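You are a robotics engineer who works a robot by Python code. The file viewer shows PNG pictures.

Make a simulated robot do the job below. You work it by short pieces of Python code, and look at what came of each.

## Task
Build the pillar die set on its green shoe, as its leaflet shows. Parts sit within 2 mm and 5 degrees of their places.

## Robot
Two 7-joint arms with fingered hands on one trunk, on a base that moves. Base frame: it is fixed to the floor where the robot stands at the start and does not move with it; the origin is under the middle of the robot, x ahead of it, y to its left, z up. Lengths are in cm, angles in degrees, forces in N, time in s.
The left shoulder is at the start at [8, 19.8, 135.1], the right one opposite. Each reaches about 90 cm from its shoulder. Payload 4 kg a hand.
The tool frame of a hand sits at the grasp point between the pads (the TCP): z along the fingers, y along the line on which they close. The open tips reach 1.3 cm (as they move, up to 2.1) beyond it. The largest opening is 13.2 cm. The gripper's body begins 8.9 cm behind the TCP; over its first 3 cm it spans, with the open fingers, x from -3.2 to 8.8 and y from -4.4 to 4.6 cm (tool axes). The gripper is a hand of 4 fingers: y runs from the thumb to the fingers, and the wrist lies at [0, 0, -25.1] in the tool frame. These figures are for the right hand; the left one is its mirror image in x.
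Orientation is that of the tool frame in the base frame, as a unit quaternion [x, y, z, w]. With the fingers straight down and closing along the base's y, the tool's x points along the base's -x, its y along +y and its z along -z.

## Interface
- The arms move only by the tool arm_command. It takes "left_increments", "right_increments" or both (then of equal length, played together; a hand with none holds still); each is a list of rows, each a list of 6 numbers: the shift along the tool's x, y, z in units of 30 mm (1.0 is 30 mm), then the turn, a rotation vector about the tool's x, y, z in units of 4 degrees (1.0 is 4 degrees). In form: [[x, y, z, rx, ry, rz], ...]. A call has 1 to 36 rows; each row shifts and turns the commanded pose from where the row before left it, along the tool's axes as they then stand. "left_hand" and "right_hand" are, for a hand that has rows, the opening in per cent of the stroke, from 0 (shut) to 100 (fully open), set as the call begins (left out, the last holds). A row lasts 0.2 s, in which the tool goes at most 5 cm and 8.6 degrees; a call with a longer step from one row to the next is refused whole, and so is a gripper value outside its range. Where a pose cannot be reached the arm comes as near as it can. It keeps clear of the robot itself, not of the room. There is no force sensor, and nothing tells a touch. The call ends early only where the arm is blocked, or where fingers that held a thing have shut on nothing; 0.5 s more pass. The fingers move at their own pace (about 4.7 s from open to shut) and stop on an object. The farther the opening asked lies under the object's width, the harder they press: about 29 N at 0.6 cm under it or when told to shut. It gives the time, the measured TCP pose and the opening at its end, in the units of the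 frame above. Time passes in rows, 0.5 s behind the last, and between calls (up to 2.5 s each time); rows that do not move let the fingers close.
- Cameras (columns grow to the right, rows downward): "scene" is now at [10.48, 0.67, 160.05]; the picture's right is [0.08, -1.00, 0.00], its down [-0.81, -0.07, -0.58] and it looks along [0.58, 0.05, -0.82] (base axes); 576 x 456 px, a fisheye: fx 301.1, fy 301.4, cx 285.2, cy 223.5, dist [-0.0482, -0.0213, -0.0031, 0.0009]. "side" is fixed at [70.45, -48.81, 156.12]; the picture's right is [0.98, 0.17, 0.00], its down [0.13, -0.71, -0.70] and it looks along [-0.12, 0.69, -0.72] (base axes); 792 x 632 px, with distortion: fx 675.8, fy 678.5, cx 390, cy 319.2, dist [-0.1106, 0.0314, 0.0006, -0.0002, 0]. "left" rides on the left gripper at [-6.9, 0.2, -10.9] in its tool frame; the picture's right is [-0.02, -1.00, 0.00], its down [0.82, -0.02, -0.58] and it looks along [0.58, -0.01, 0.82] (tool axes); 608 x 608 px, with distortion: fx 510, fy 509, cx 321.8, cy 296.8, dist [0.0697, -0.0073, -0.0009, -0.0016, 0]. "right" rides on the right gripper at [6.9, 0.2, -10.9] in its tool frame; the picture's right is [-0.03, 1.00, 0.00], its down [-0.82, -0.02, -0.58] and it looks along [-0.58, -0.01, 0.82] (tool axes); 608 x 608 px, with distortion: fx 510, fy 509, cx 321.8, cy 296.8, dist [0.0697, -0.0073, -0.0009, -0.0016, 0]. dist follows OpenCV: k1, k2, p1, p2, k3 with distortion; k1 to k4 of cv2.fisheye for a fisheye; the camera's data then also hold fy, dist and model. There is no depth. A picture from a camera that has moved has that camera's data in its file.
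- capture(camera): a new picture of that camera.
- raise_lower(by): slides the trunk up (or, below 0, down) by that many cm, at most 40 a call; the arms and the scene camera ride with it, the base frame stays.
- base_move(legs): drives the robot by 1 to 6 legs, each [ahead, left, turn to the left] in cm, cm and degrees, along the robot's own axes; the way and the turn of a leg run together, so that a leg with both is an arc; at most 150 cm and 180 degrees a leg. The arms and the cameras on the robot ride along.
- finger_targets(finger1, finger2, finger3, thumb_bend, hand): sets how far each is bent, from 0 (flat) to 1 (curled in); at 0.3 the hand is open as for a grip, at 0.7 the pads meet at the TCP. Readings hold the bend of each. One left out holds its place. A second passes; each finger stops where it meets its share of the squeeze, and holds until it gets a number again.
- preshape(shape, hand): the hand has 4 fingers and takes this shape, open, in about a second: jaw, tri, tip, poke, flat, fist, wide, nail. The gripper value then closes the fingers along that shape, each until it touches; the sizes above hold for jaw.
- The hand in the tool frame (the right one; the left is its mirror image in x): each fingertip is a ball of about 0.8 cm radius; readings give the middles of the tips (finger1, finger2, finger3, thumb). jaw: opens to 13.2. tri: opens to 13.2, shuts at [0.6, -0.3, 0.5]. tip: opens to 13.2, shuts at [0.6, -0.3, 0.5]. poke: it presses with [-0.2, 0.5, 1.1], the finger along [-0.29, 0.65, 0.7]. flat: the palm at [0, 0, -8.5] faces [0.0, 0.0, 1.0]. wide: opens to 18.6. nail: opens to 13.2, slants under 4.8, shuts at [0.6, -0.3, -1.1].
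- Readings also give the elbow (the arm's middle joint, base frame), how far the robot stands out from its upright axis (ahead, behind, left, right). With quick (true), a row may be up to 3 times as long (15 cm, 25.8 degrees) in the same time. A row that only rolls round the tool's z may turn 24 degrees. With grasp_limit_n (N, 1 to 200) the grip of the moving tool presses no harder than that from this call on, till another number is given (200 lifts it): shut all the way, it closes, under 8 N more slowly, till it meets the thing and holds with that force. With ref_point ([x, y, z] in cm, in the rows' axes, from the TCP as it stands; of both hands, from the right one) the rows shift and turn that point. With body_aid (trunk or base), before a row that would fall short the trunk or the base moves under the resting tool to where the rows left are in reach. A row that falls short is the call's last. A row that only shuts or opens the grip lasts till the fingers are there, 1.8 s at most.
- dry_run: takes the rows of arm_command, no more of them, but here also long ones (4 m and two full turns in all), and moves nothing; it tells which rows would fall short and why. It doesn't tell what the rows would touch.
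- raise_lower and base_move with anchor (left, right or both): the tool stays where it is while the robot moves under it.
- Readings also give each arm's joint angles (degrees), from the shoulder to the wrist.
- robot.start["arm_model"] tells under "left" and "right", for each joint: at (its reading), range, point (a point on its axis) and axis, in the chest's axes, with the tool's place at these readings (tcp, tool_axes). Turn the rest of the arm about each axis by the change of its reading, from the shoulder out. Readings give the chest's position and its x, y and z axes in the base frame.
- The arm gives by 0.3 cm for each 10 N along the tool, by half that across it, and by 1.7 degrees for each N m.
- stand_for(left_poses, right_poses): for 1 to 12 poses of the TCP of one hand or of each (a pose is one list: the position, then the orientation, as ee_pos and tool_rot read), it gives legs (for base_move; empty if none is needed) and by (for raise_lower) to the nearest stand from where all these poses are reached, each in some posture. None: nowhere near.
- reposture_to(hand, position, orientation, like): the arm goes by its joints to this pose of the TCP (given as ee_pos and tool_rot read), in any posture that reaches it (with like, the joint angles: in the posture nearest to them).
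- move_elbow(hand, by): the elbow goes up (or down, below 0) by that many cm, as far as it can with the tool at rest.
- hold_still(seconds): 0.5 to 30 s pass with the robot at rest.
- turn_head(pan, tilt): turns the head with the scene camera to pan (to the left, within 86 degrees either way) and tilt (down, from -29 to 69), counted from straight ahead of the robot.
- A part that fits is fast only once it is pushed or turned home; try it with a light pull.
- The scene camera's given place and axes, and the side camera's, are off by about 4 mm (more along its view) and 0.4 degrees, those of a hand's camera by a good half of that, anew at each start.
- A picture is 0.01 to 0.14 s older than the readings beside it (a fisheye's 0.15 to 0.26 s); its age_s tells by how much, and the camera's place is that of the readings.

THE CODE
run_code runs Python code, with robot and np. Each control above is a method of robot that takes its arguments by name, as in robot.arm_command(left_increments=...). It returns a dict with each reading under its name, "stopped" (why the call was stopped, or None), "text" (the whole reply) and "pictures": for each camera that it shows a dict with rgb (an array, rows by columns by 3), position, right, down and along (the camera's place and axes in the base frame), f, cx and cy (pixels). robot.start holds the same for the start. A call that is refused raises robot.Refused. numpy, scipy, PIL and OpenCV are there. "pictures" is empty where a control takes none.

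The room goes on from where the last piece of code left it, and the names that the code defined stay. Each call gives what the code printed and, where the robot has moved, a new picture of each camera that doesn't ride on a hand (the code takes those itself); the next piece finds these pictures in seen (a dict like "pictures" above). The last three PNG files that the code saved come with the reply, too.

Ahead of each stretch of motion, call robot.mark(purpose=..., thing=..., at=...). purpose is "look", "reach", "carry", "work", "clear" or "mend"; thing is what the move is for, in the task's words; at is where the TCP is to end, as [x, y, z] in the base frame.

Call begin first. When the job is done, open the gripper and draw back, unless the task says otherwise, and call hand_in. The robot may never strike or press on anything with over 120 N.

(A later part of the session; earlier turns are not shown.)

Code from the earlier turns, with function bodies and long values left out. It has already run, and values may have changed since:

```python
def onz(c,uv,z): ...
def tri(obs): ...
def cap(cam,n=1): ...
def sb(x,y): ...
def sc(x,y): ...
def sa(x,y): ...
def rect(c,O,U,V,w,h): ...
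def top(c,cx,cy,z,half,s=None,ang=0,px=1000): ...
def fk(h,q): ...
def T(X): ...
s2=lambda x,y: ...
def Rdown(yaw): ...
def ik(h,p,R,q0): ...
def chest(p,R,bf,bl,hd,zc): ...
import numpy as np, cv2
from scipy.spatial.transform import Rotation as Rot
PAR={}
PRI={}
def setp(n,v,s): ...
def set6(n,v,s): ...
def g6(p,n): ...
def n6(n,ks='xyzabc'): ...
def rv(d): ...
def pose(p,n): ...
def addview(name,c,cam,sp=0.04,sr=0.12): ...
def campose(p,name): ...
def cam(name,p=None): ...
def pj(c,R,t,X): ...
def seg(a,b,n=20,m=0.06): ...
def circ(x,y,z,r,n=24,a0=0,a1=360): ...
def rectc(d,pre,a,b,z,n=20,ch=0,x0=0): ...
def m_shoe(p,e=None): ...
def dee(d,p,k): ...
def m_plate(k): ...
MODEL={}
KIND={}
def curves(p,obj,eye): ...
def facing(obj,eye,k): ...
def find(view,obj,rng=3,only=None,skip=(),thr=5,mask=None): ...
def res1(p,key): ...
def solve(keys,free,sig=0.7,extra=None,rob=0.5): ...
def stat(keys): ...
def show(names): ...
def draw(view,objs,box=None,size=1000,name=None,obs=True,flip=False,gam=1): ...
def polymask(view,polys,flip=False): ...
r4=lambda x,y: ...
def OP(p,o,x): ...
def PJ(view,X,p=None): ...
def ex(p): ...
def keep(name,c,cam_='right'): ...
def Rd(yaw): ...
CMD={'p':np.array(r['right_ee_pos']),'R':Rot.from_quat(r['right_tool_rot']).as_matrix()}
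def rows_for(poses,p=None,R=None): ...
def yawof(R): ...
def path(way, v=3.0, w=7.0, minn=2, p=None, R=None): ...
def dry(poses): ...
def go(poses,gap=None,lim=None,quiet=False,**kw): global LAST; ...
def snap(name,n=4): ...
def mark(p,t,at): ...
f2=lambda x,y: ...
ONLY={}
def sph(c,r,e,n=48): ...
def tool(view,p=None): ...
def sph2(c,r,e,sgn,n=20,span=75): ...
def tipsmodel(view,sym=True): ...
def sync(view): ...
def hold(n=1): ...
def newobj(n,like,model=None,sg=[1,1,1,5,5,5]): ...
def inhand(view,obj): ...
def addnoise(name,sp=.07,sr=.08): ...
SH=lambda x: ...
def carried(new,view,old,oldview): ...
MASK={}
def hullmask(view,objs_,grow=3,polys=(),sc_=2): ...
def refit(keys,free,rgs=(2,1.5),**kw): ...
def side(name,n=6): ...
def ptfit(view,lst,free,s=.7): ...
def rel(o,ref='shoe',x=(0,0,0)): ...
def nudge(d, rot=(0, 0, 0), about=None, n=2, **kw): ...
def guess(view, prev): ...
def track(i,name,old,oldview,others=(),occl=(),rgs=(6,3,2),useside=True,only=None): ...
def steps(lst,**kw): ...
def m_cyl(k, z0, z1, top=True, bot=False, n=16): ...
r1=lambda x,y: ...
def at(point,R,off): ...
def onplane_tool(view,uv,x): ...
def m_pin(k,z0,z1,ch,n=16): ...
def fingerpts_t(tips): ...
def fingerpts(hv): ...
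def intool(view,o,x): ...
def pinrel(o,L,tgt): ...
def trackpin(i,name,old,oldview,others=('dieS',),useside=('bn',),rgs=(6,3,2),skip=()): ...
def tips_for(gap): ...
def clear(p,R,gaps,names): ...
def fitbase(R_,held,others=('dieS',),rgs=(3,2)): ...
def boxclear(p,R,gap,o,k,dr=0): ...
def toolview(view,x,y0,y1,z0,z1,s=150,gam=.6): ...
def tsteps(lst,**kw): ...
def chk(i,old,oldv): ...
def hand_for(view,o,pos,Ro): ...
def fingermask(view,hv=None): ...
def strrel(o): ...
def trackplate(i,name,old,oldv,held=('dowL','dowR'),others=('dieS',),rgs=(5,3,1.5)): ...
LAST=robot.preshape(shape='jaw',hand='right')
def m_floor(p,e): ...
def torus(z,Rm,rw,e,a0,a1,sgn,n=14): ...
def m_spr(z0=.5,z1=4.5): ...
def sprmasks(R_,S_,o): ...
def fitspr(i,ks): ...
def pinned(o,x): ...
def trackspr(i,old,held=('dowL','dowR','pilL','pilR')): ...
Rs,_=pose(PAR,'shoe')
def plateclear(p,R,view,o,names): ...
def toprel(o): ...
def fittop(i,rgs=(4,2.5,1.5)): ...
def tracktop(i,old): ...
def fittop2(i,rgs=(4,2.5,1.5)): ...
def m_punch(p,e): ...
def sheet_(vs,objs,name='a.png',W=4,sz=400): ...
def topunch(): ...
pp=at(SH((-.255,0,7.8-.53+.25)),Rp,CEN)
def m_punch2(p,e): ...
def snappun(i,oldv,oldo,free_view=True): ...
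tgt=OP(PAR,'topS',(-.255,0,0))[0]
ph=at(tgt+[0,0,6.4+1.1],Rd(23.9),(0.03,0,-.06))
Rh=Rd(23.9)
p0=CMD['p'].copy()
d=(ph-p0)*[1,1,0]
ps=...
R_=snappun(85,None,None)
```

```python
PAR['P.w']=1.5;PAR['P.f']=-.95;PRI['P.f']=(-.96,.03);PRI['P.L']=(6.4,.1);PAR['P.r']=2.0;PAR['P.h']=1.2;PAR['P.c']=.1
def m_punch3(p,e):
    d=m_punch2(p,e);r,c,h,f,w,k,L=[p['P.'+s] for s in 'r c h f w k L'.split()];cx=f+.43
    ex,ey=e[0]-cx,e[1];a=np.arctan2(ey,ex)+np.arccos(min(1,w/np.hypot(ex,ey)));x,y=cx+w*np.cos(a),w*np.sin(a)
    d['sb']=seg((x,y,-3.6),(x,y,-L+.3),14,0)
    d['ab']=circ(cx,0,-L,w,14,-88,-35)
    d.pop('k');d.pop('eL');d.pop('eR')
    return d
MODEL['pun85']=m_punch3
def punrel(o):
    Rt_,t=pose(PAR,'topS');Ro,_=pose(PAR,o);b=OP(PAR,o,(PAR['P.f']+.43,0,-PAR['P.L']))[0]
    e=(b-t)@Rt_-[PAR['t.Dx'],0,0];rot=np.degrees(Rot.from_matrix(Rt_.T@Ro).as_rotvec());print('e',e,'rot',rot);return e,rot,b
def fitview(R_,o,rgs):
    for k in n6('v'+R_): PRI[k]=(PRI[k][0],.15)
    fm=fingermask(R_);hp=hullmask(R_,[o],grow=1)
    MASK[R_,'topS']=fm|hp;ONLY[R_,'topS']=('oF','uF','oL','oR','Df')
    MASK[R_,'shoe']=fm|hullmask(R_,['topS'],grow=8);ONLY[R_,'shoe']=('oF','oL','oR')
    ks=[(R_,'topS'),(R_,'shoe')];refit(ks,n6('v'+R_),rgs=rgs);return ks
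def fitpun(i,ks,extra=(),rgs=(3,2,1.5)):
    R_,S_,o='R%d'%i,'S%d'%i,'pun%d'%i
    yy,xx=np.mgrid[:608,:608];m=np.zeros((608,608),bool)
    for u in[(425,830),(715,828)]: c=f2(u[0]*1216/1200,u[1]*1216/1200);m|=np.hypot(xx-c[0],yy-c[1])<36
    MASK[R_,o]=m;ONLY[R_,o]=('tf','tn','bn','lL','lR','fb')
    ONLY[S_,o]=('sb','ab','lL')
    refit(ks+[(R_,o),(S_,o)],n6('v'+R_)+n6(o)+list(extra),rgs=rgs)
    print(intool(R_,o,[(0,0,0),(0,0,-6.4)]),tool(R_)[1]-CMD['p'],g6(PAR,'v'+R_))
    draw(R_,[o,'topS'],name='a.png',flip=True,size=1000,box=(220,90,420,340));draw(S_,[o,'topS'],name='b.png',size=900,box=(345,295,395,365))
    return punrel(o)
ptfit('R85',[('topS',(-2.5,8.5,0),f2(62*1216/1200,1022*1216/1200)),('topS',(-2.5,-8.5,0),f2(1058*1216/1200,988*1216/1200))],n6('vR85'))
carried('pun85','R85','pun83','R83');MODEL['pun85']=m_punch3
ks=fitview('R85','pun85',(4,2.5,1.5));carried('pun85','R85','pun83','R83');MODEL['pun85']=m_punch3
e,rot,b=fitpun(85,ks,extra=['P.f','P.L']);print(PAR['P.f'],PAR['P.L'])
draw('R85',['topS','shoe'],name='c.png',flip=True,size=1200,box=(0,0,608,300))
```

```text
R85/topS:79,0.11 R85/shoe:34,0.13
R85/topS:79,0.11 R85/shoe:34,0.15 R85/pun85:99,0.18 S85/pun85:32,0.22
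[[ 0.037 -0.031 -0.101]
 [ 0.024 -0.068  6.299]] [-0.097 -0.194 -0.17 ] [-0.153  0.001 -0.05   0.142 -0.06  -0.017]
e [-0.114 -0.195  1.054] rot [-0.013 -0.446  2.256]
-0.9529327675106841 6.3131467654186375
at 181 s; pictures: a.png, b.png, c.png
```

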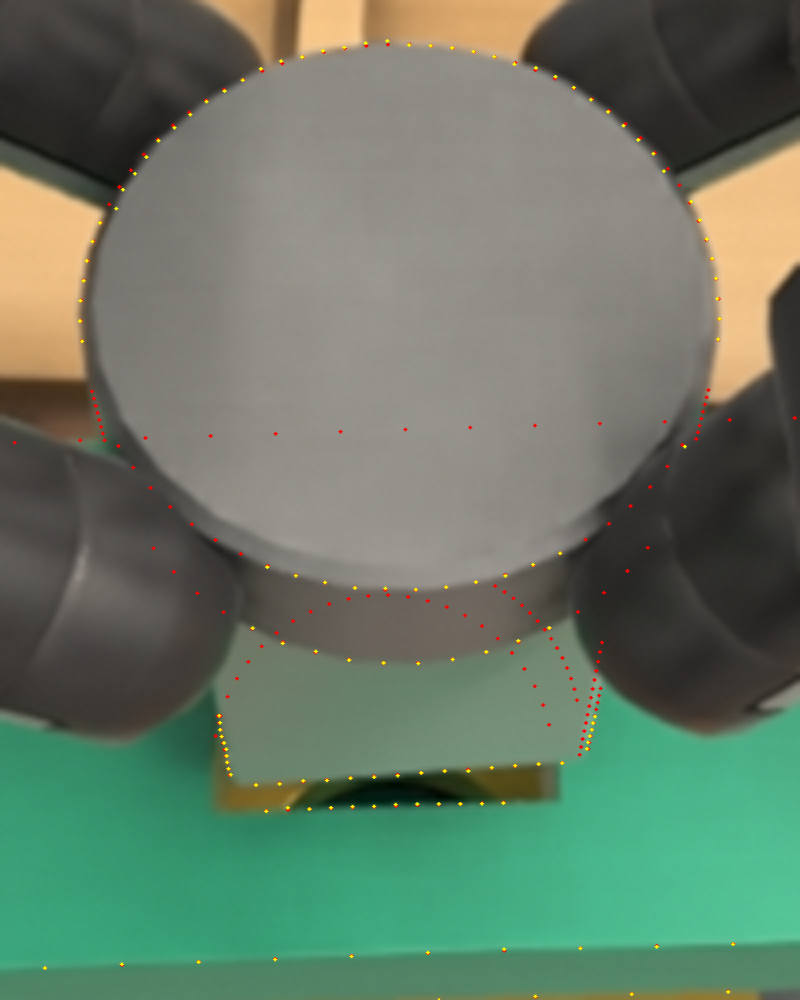

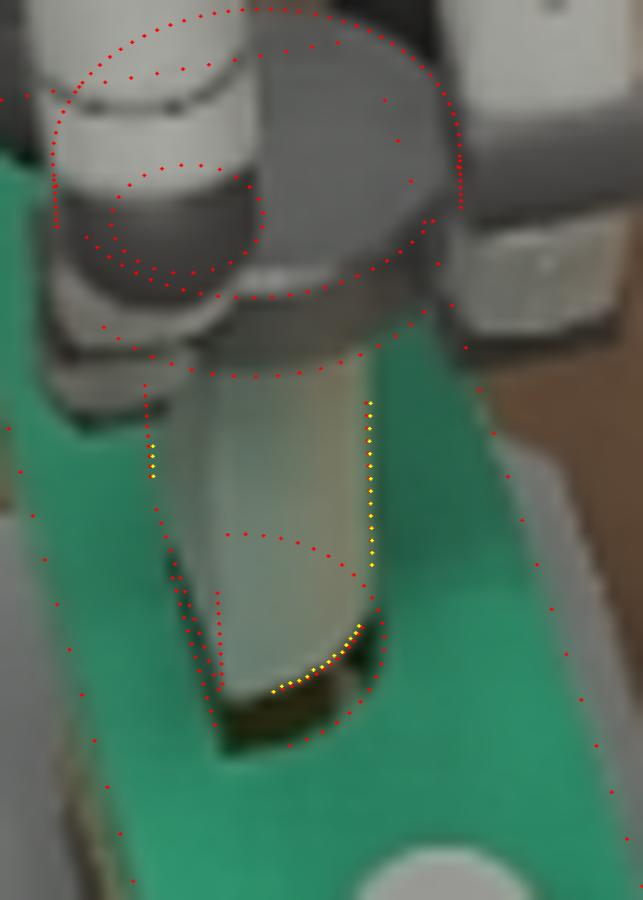

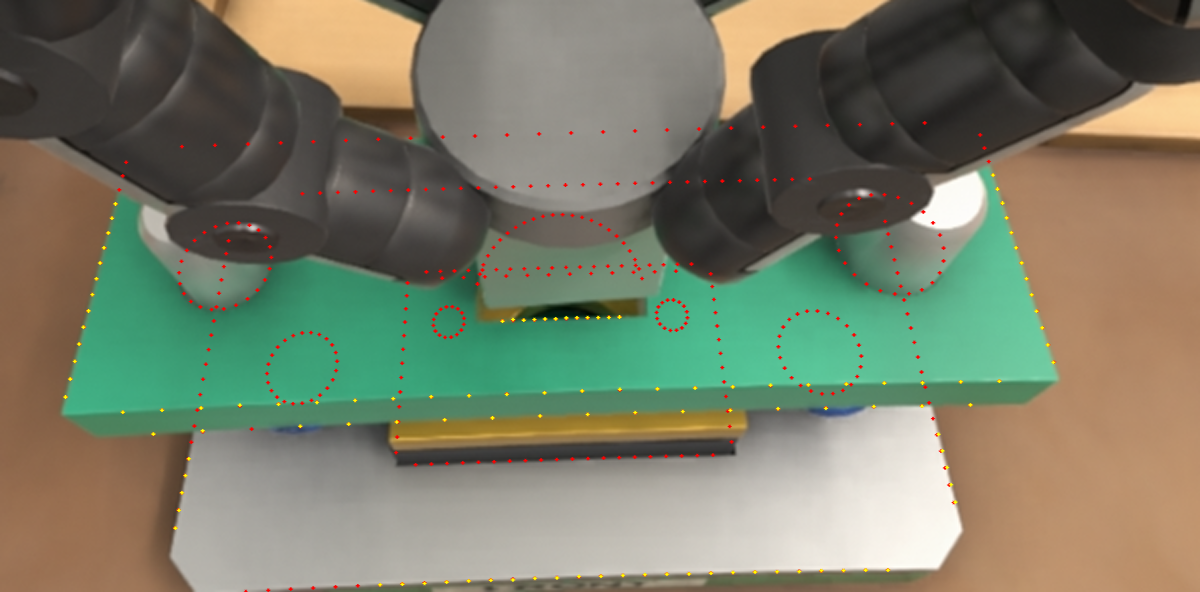

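```python
def trackpun(i,old,**kw):
    R_=snappun(i,'R%d'%old,None);side('S%d'%i,12);o='pun%d'%i
    carried(o,R_,'pun%d'%old,'R%d'%old);ks=fitview(R_,o,(7,4,2.5,1.5));carried(o,R_,'pun%d'%old,'R%d'%old)
    return fitpun(i,ks,**kw)
nudge((.11,.19,-.8),(0,.3,-2.25),about=b,n=3)
e,rot,b=trackpun(86,85)
```

```text
t 181.8 stopped None cmd [56.889 10.589 95.415] 21.65 err [-0.029 -0.139 -0.325] [ 0.185 -0.03  -0.087] gap 2.03 q [-8.3, -39.8, 75.9, 77.5, 118.2, 150.2, 34.5] chest 135.77
R86 mount [  6.873   0.096 -10.905] [ 27.292  27.974 -88.321] vs cmd [  6.967  -0.043 -10.568] [ 27.477  27.954 -88.437]
R86/topS:79,0.12 R86/shoe:29,0.19
R86/topS:79,0.12 R86/shoe:29,0.20 R86/pun86:99,0.21 S86/pun86:35,0.44
[[ 0.041 -0.031 -0.108]
 [ 0.025 -0.08   6.292]] [-0.075 -0.164 -0.252] [ 0.041 -0.036 -0.128  0.241 -0.099 -0.051]
e [ 0.022 -0.013  0.178] rot [-0.162 -0.049  0.368]
at 182 s; pictures: scene, side, a.png, b.png
```

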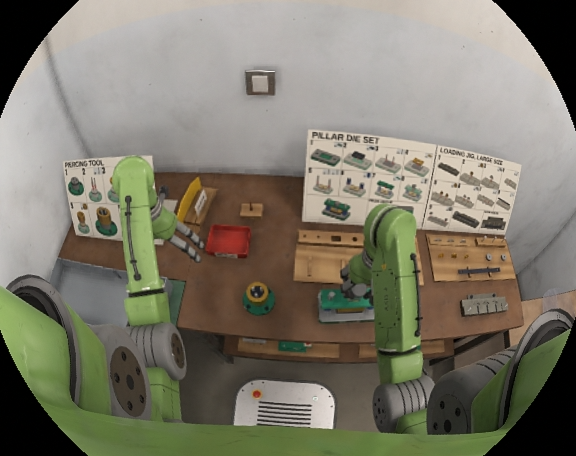

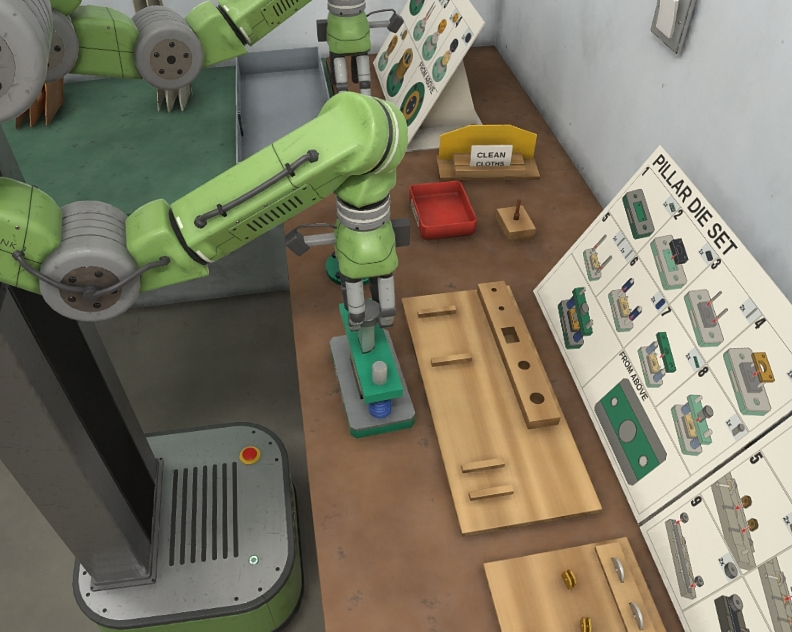

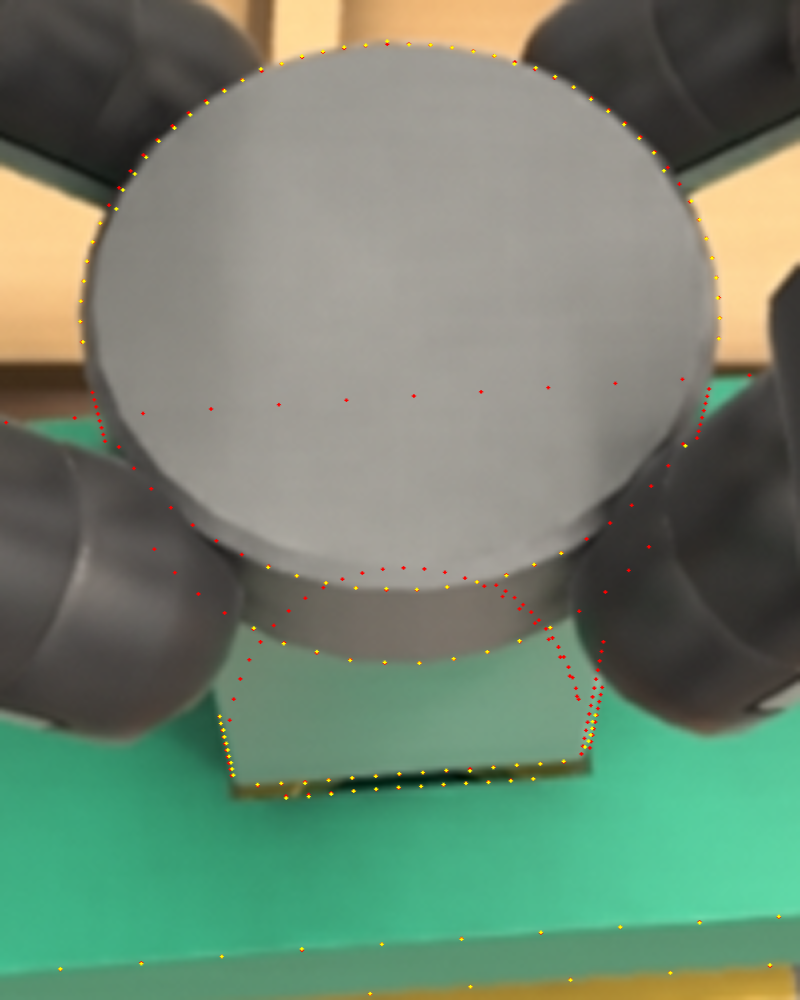

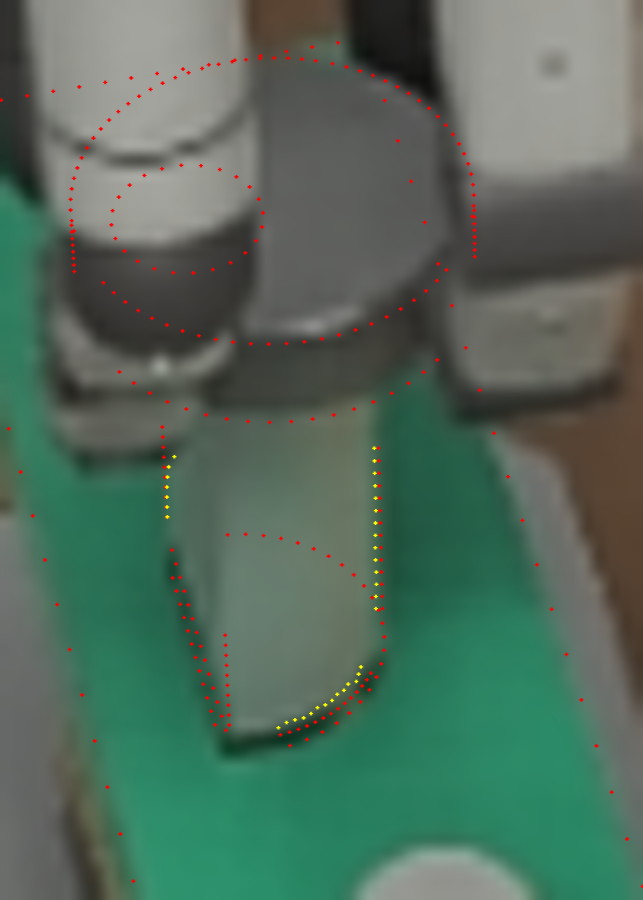

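```python
PRI['P.L']=(6.3,.3)
ks=[(r,o) for r in('R85','R86') for o in('topS','shoe')]+[('R85','pun85'),('S85','pun85'),('R86','pun86'),('S86','pun86'),('S81','topS')]
for s,o in(('S85','pun85'),('S86','pun86')): ONLY[s,o]=('sb','ab','lL','bn');yy,xx=np.mgrid[:632,:792];c=PJ(s,OP(PAR,o,(0,0,-1.2)))[0];MASK[s,o]=(yy<c[1]+11)&((xx<c[0]-3)|(xx>c[0]+8.5))
refit(ks,n6('vR85')+n6('vR86')+n6('pun85')+n6('pun86')+['P.L','P.f','P.c']+n6('topS'),rgs=(2,1.5,1.2))
print(PAR['P.L'],PAR['P.f'],PAR['P.c'],rel('topS'));punrel('pun85');e,rot,b=punrel('pun86');print(intool('R86','pun86',[(0,0,0),(0,0,-6.4)]))
draw('S86',['pun86','topS'],name='b.png',size=900,box=(345,295,395,365))
```

```text
R85/topS:79,0.11 R85/shoe:34,0.09 R86/topS:79,0.11 R86/shoe:29,0.14 R85/pun85:99,0.20 S85/pun85:39,0.12 R86/pun86:99,0.20 S86/pun86:42,0.32 S81/topS:119,0.16
6.265607371322124 -0.9598714832933811 0.10248544068851739 (array([-0.003,  0.044,  6.618]), array([0.044, 0.03 , 0.223]))
e [-0.126 -0.182  1.1  ] rot [-0.257 -0.303  2.223]
e [-0.001 -0.007  0.242] rot [-0.542  0.093  0.184]
[[ 0.047 -0.028 -0.124]
 [ 0.04  -0.094  6.276]]
at 182 s; pictures: b.png
```

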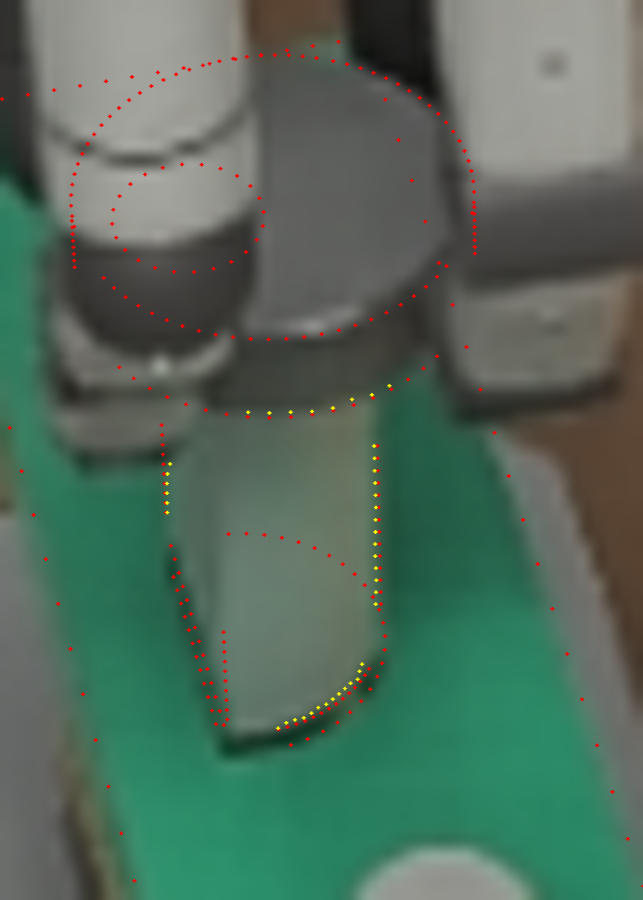

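```python
steps([(.01,0,-.15),(0,0,-.15),(0,0,-.15),(0,0,-.15)])
R_=snappun(87,'R86',None);side('S87',12);o='pun87'
carried(o,R_,'pun86','R86');ks=fitview(R_,o,(7,4,2.5,1.5));carried(o,R_,'pun86','R86')
e,rot,b=punrel(o);print(tool(R_)[1]-CMD['p'],LAST['right_fingertips'])
draw(R_,[o,'topS'],name='a.png',flip=True,size=1000,box=(220,90,420,340));draw('S87',[o,'topS'],name='b.png',size=900,box=(345,295,395,365))
```

```text
t 183.1 stopped None cmd [56.898 10.593 94.815] 21.65 err [-0.008 -0.003 -0.225] [ 0.185 -0.03   0.025] gap 2.04 q [-8.3, -39.2, 74.4, 78.0, 119.0, 149.2, 35.2] chest 135.77
R87 mount [  6.891   0.063 -10.945] [ 27.367  28.207 -88.355] vs cmd [  6.917   0.029 -10.709] [ 27.572  28.153 -88.363]
R87/topS:66,0.11 R87/shoe:31,0.10
e [ 0.028 -0.014 -0.295] rot [-0.572  0.083  0.28 ]
[-0.062 -0.085 -0.225] [[1.77, 1.78, 0.62], [-1.83, 1.62, 0.5], [-1.8, -1.76, 0.51], [1.86, -1.82, 0.5]]
at 183 s; pictures: scene, side, a.png, b.png
```

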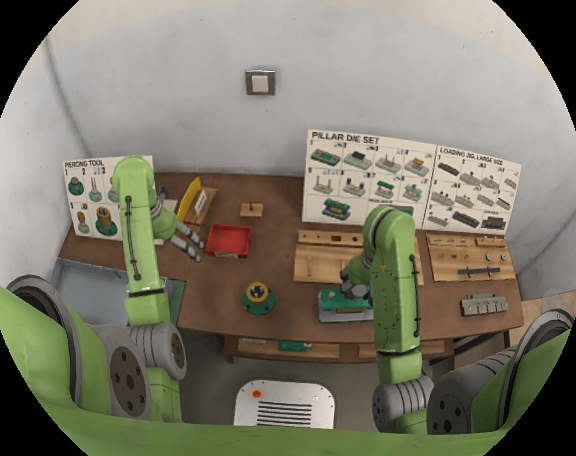

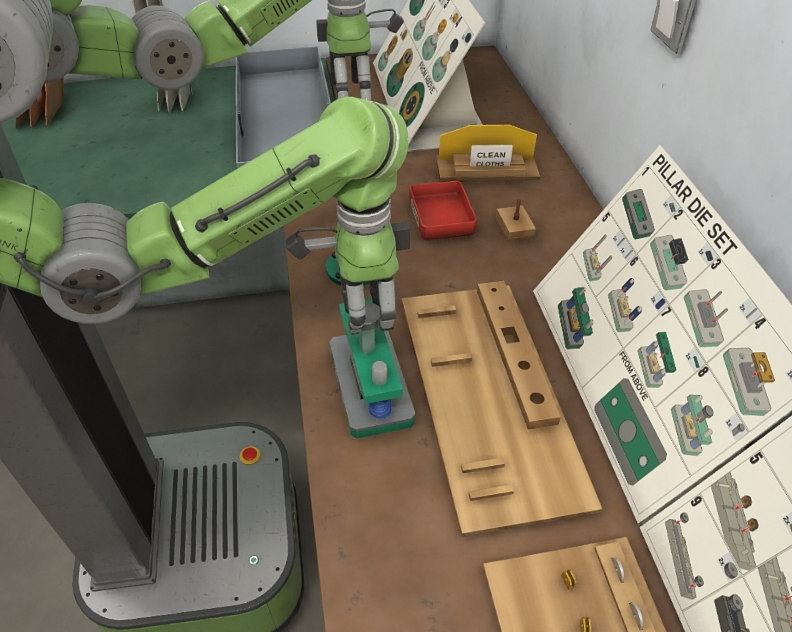

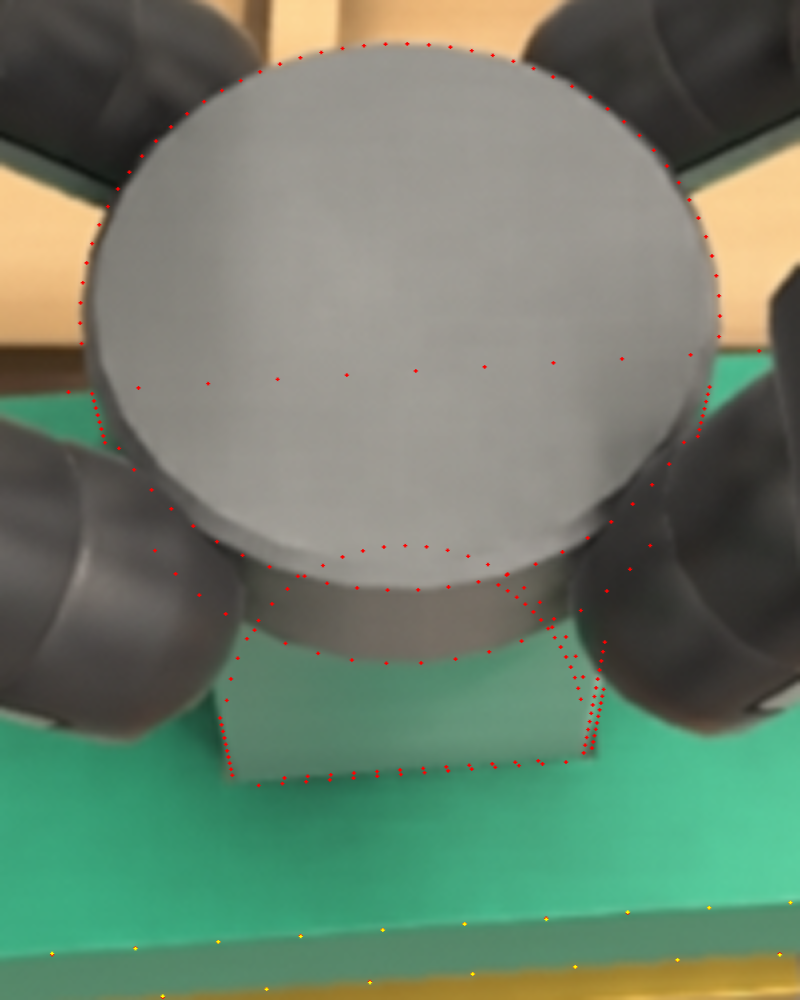

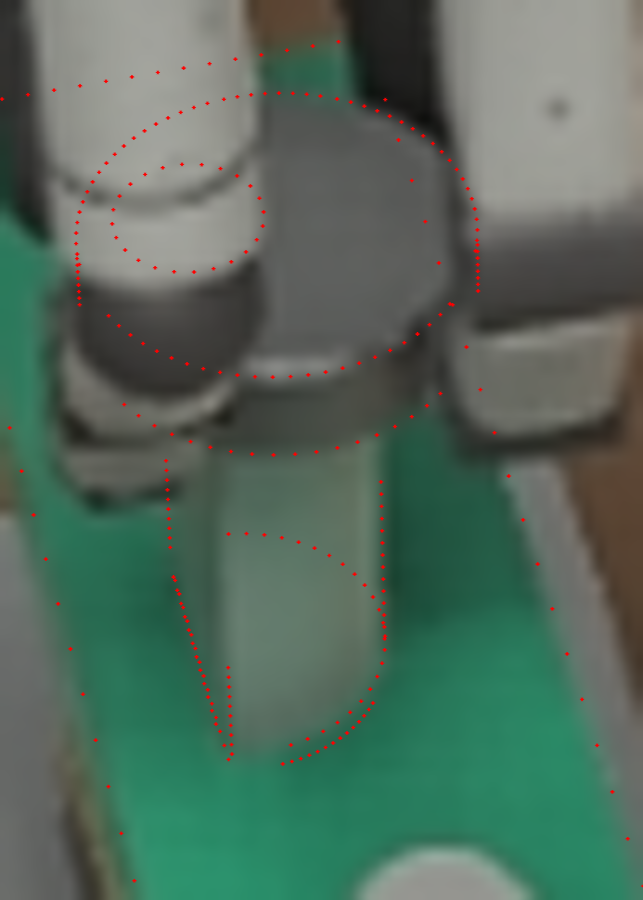

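```python
k_=KIND['strS'];print(k_,{k:round(float(v),3) for k,v in PAR.items() if k.startswith(k_+'.')},MODEL['strS'](PAR,np.array([0,0,9.])).keys())
ks=[]
for r in('R85','R86','R87'):
    MASK[r,'strS']=hullmask(r,['topS'],grow=2);ONLY[r,'strS']=('oF','oL','oR');ks+=[(r,'strS'),(r,'shoe'),(r,'topS')]
ks+=[(r,o_) for r in('R70','R71') for o_ in('strS','shoe')]+[('S81','topS')]
old=g6(PAR,'strS').copy()
refit(ks,sum([n6('v'+r) for r in('R70','R71','R85','R86','R87')],[])+n6('strS','xyc')+n6('topS','xyzc'),rgs=(2,1.5))
print(rel('strS'),rel('topS'),rel('strS','topS'))
carried(o,R_,'pun86','R86');punrel(o)
draw('R87',['strS','topS'],name='a.png',flip=True,size=1200,box=(180,30,460,190))
draw('R71',['strS'],name='b.png',flip=True,size=1000)
```

```text
y {'y.a': 2.2, 'y.b': 3.804, 'y.h': 0.741, 'y.Dx': -0.788, 'y.Dr': 1.569, 'y.Df': -1.273, 'y.rd': 0.426} dict_keys(['oB', 'oF', 'oL', 'oR', 'uB', 'uF', 'uL', 'uR', 'Da', 'Df', 'dL', 'dR'])
R85/strS:24,0.10 R85/shoe:34,0.09 R85/topS:79,0.11 R86/strS:24,0.09 R86/shoe:29,0.10 R86/topS:79,0.11 R87/strS:24,0.09 R87/shoe:31,0.11 R87/topS:66,0.11 R70/strS:100,0.17 R70/shoe:29,0.07 R71/strS:89,0.13 R71/shoe:24,0.07 S81/topS:120,0.17
(array([ 0.054, -0.063,  1.915]), array([0.   , 0.   , 0.367])) (array([0.003, 0.037, 6.607]), array([0.044, 0.03 , 0.186])) (array([ 0.053, -0.104, -4.692]), array([-0.044, -0.03 ,  0.181]))
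e [ 0.021  0.001 -0.279] rot [-0.647  0.054  0.291]
at 183 s; pictures: a.png, b.png
```

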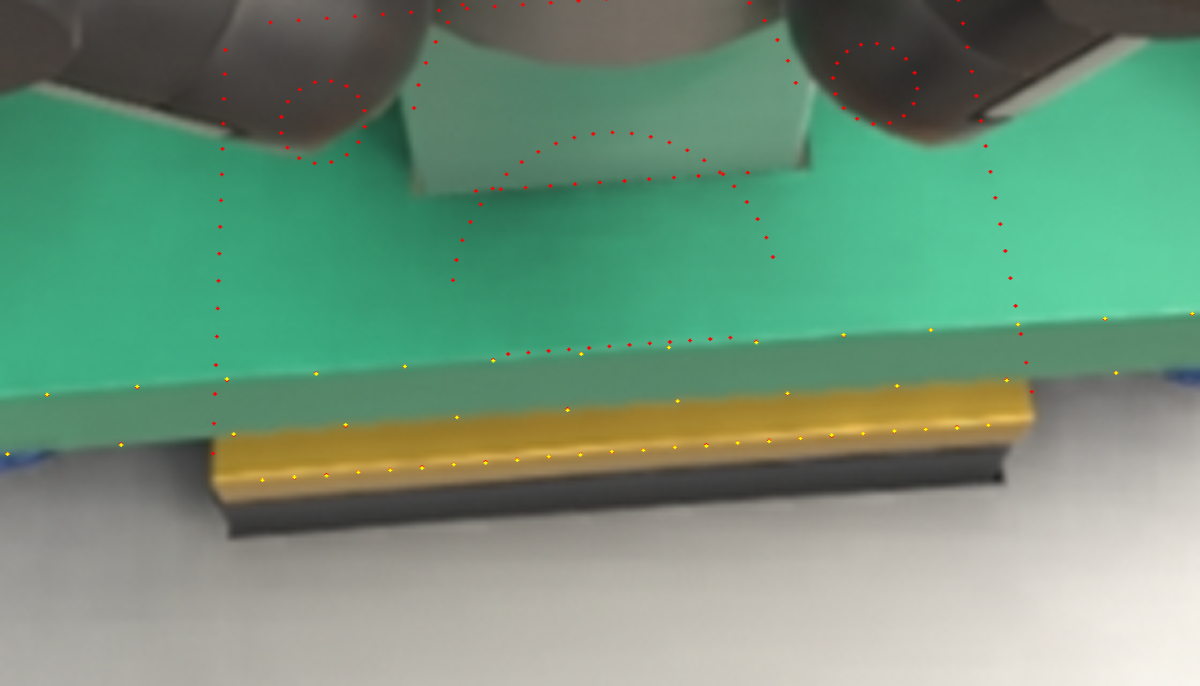

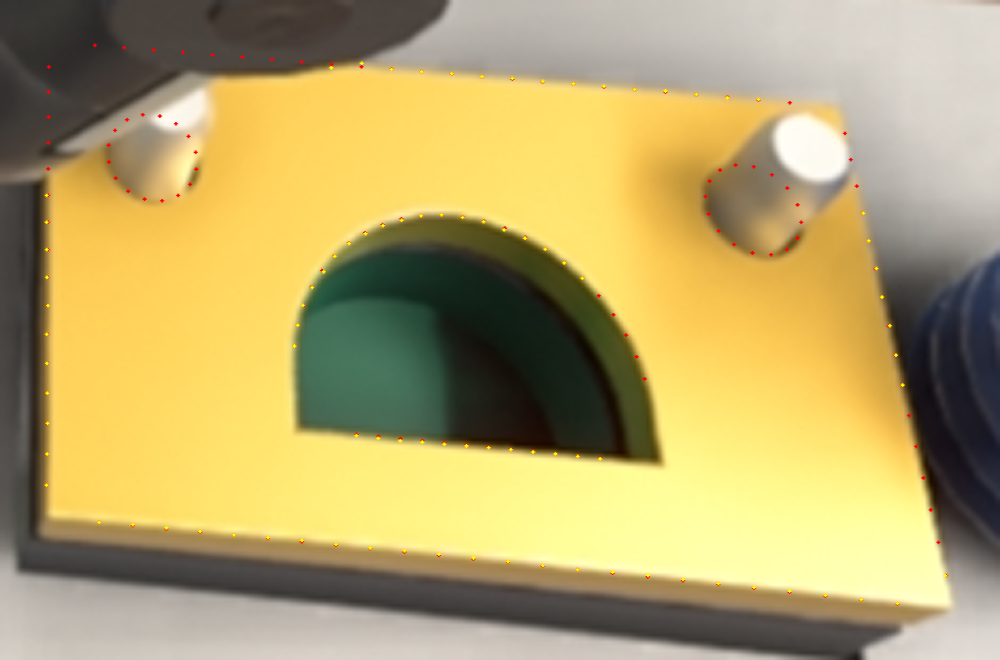

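```python
zs=np.array([.4,.7,.8,.8,.7,.45,.25]);steps([(.01*z/4.1,-.08*z/4.1,-z) for z in zs])
def trackpun2(i,old):
    R_=snappun(i,'R%d'%old,None);side('S%d'%i,12);o='pun%d'%i
    carried(o,R_,'pun86','R86')
    for k in n6('v'+R_): PRI[k]=(PRI[k][0],.15)
    fm=fingermask(R_);hp=hullmask(R_,[o],grow=3)
    MASK[R_,'topS']=fm|hp|hullmask(R_,['pilL','pilR'],grow=3)&(np.arange(608)[:,None]>PJ(R_,OP(PAR,'topS',(-1.2,0,0)))[0,1]);ONLY[R_,'topS']=('oF','uF','oL','oR','oB')
    MASK[R_,'topS']&=~(np.arange(608)[:,None]<150)
    MASK[R_,'shoe']=fm|hullmask(R_,['topS'],grow=8);ONLY[R_,'shoe']=('oF','oL','oR')
    MASK[R_,'strS']=hullmask(R_,['topS'],grow=2);ONLY[R_,'strS']=('oF','oL','oR')
    refit([(R_,'topS'),(R_,'shoe')],n6('v'+R_),rgs=(7,4,2.5))
    ks=[(R_,'topS'),(R_,'shoe'),(R_,'strS')];refit(ks,n6('v'+R_),rgs=(2,1.5));carried(o,R_,'pun86','R86')
    e,rot,b=punrel(o);print('tip vs stripper',rel(o,'strS',(PAR['P.f']+.43,0,-PAR['P.L']))[0]-[PAR['y.Dx'],0,0],'head',rel(o,'topS',(0,0,-1.2))[0],tool(R_)[1]-CMD['p'],LAST['right_fingertips'])
    draw(R_,[o,'topS','strS','shoe'],name='a.png',flip=True,size=1200,box=(0,0,608,400));draw('S%d'%i,[o,'topS'],name='b.png',size=900,box=(335,300,405,390))
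    return e,rot,b
e,rot,b=trackpun2(88,87)
```

```text
t 185.0 stopped None cmd [56.939 10.524 90.715] 21.65 err [-0.089 -0.094 -0.095] [ 0.185 -0.031 -0.221] gap 2.04 q [-8.0, -35.1, 63.5, 81.0, 125.5, 141.1, 41.4] chest 135.77
R88 mount [  6.933   0.254 -10.835] [ 27.383  27.993 -88.307] vs cmd [  7.068   0.195 -10.728] [ 27.544  28.013 -88.551]
R88/topS:40,0.19 R88/shoe:41,0.14
R88/topS:39,0.18 R88/shoe:41,0.11 R88/strS:24,0.19
e [-0.004 -0.073 -4.387] rot [-0.741 -0.061  0.205]
tip vs stripper [-0.058  0.033  0.306] head [-0.269 -0.006  0.679] [-0.103 -0.098 -0.24 ] [[1.77, 1.78, 0.62], [-1.83, 1.62, 0.5], [-1.8, -1.76, 0.51], [1.75, -1.81, 0.51]]
at 185 s; pictures: scene, side, a.png, b.png
```

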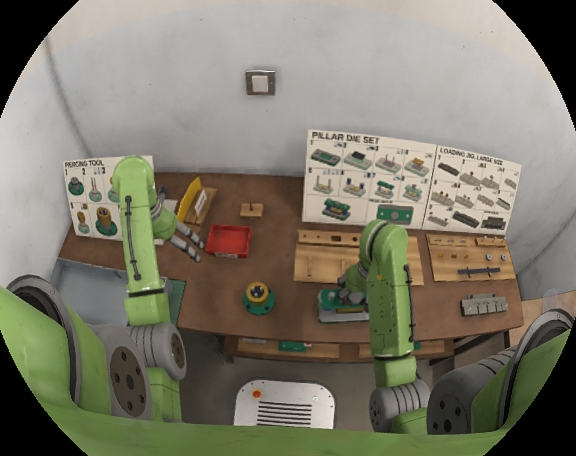

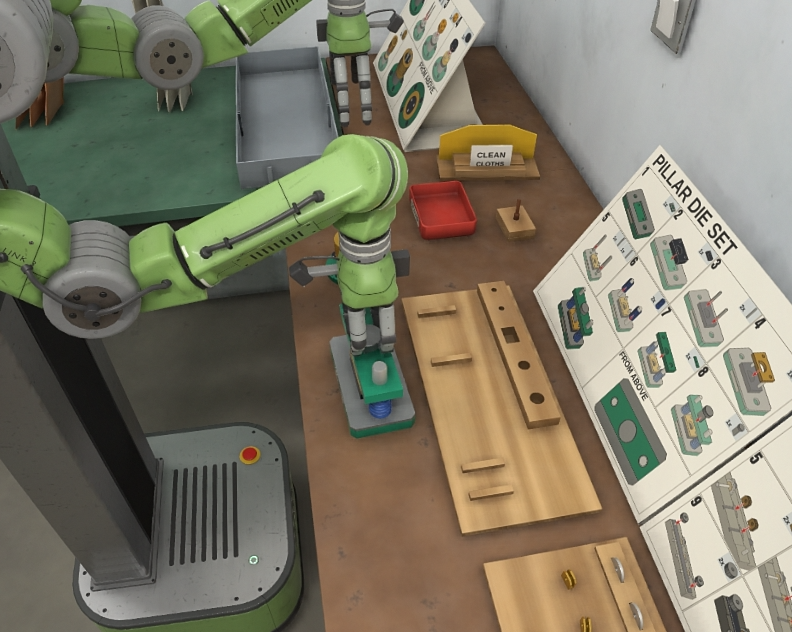

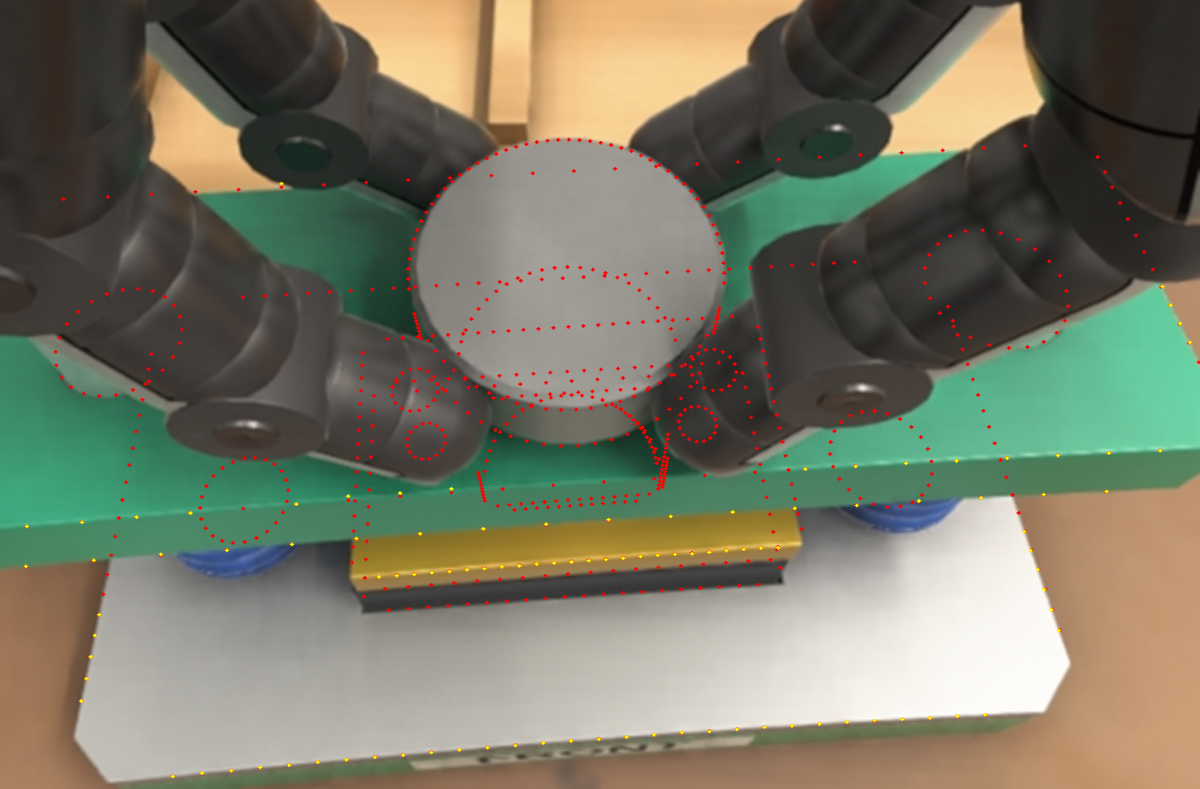

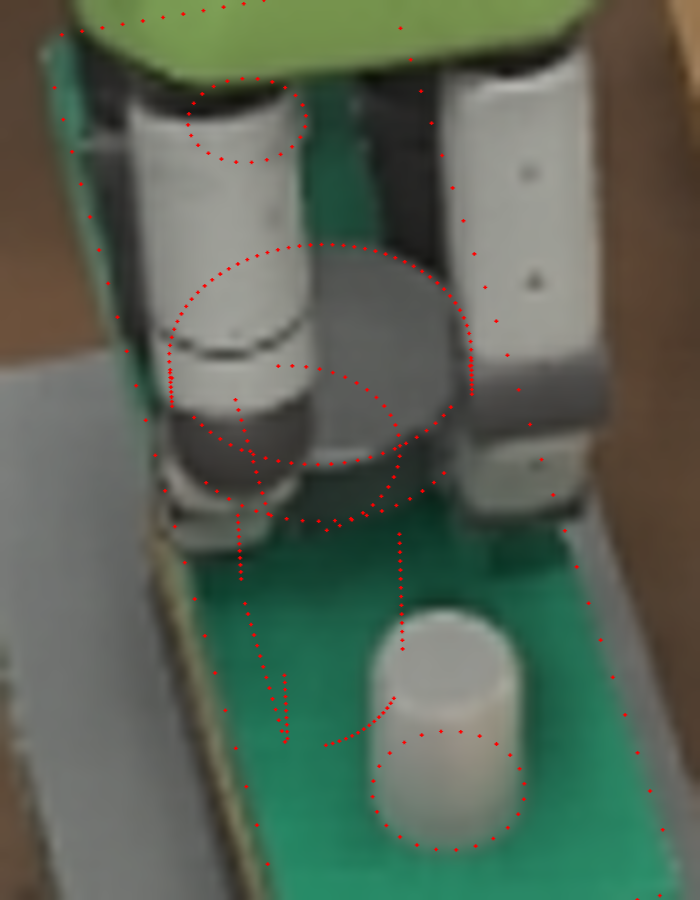

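```python
nudge((.025,-.01,-.34),(0,-.4,0),about=OP(PAR,'topS',(-.255,0,-.5))[0],n=2)
e,rot,b=trackpun2(89,88)
```

```text
t 185.9 stopped None cmd [56.95  10.518 90.377] 21.65 err [-0.03  -0.048 -0.167] [ 0.201  0.02  -0.221] gap 2.04 q [-7.9, -34.9, 62.3, 81.8, 126.4, 139.9, 42.2] chest 135.77
R89 mount [  6.927   0.105 -10.888] [ 27.404  28.047 -88.193] vs cmd [  6.984   0.061 -10.716] [ 27.558  28.013 -88.455]
R89/topS:36,0.37 R89/shoe:42,0.23
R89/topS:33,0.54 R89/shoe:42,0.11 R89/strS:26,0.40
e [ 0.067 -0.15  -4.679] rot [-0.604 -0.808  0.238]
tip vs stripper [ 0.012 -0.044  0.013] head [-0.264 -0.094  0.393] [-0.086 -0.179 -0.187] [[1.77, 1.78, 0.62], [-1.83, 1.62, 0.5], [-1.8, -1.76, 0.51], [1.75, -1.81, 0.51]]
at 186 s; pictures: scene, side, a.png, b.png
```

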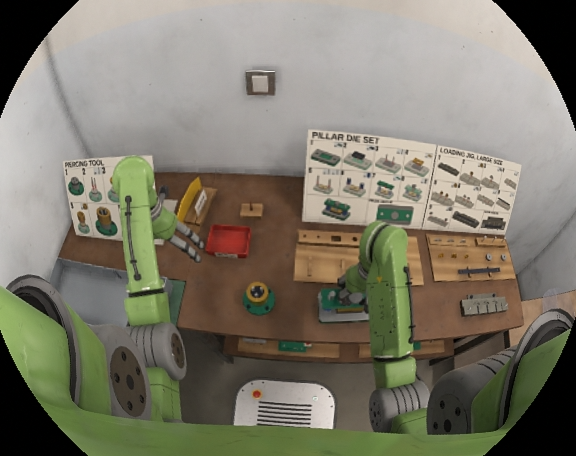

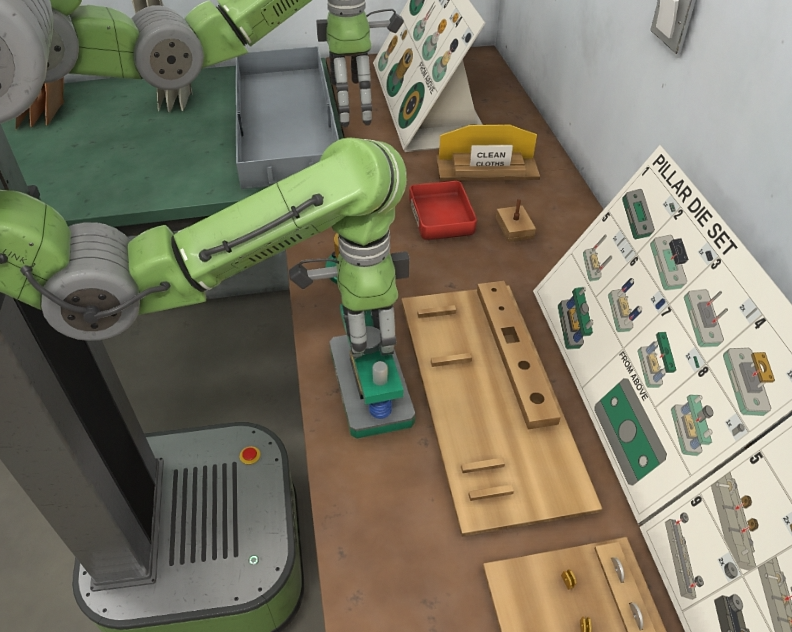

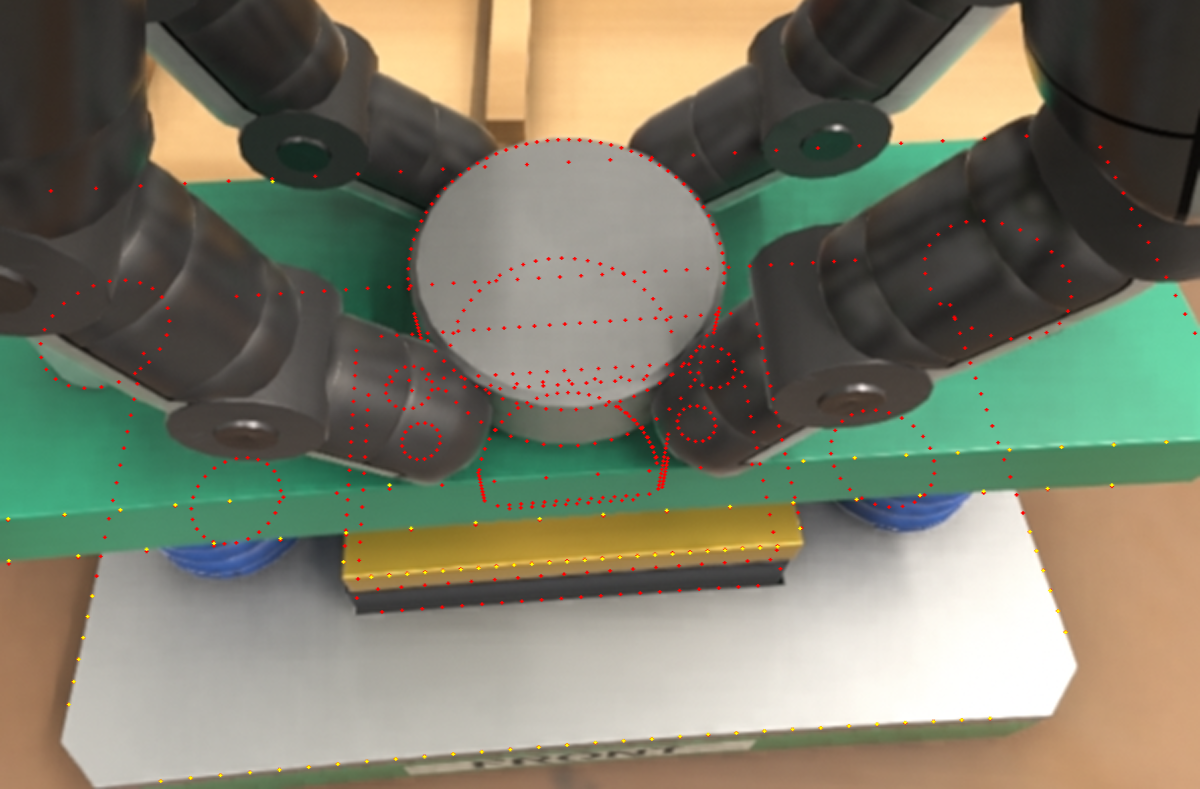

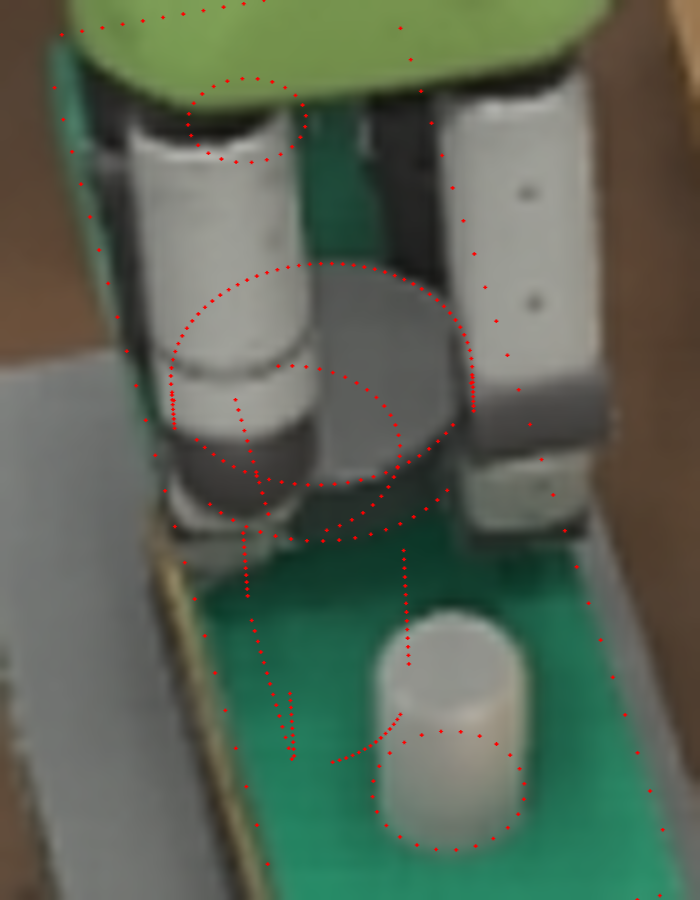

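```python
mark('clear','punch',CMD['p']+[0,0,4])
go(hold(1),gap=3.3)
R_=snappun(90,'R89',None);side('S90',12)
for k in n6('v'+R_): PRI[k]=(PRI[k][0],.15)
for o_ in('topS','shoe','strS'): MASK[R_,o_]=MASK['R89',o_]|fingermask(R_);ONLY[R_,o_]=ONLY['R89',o_]
refit([(R_,'shoe'),(R_,'strS')],n6('v'+R_),rgs=(4,2.5,1.5))
newobj('pun90',list(g6(PAR,'pun89')-[0,0,.39,0,0,0]),'pun89',sg=[.2,.2,.5,.7,.7,1]);ONLY[R_,'pun90']=('tf','tn','bn')
refit([(R_,'pun90')],n6('pun90','xyzab'),rgs=(6,3,1.5))
print(rel('pun90'),rel('pun90','topS',(0,0,-1.2)))
draw(R_,['pun90','topS'],name='a.png',flip=True,size=1200,box=(0,0,608,400));draw('S90',['pun90','topS'],name='b.png',size=900,box=(335,300,405,390))
```

```text
t 187.4 stopped None cmd [56.95  10.518 90.377] 21.65 err [-0.06  -0.038 -0.197] [ 0.088 -0.002 -0.221] gap 3.49 q [-8.0, -34.9, 62.3, 81.7, 126.4, 139.8, 42.3] chest 135.76
R90 mount [  6.928   0.093 -10.886] [ 27.478  27.984 -88.217] vs cmd [  7.004   0.091 -10.686] [ 27.528  28.017 -88.448]
R90/shoe:36,0.04 R90/strS:23,5.82
R90/pun90:80,0.27
(array([-0.158,  0.02 ,  7.926]), array([-0.481, -0.284,  0.424])) (array([-0.155, -0.026,  0.119]), array([-0.525, -0.313,  0.238]))
at 187 s; pictures: scene, side, a.png, b.png
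```

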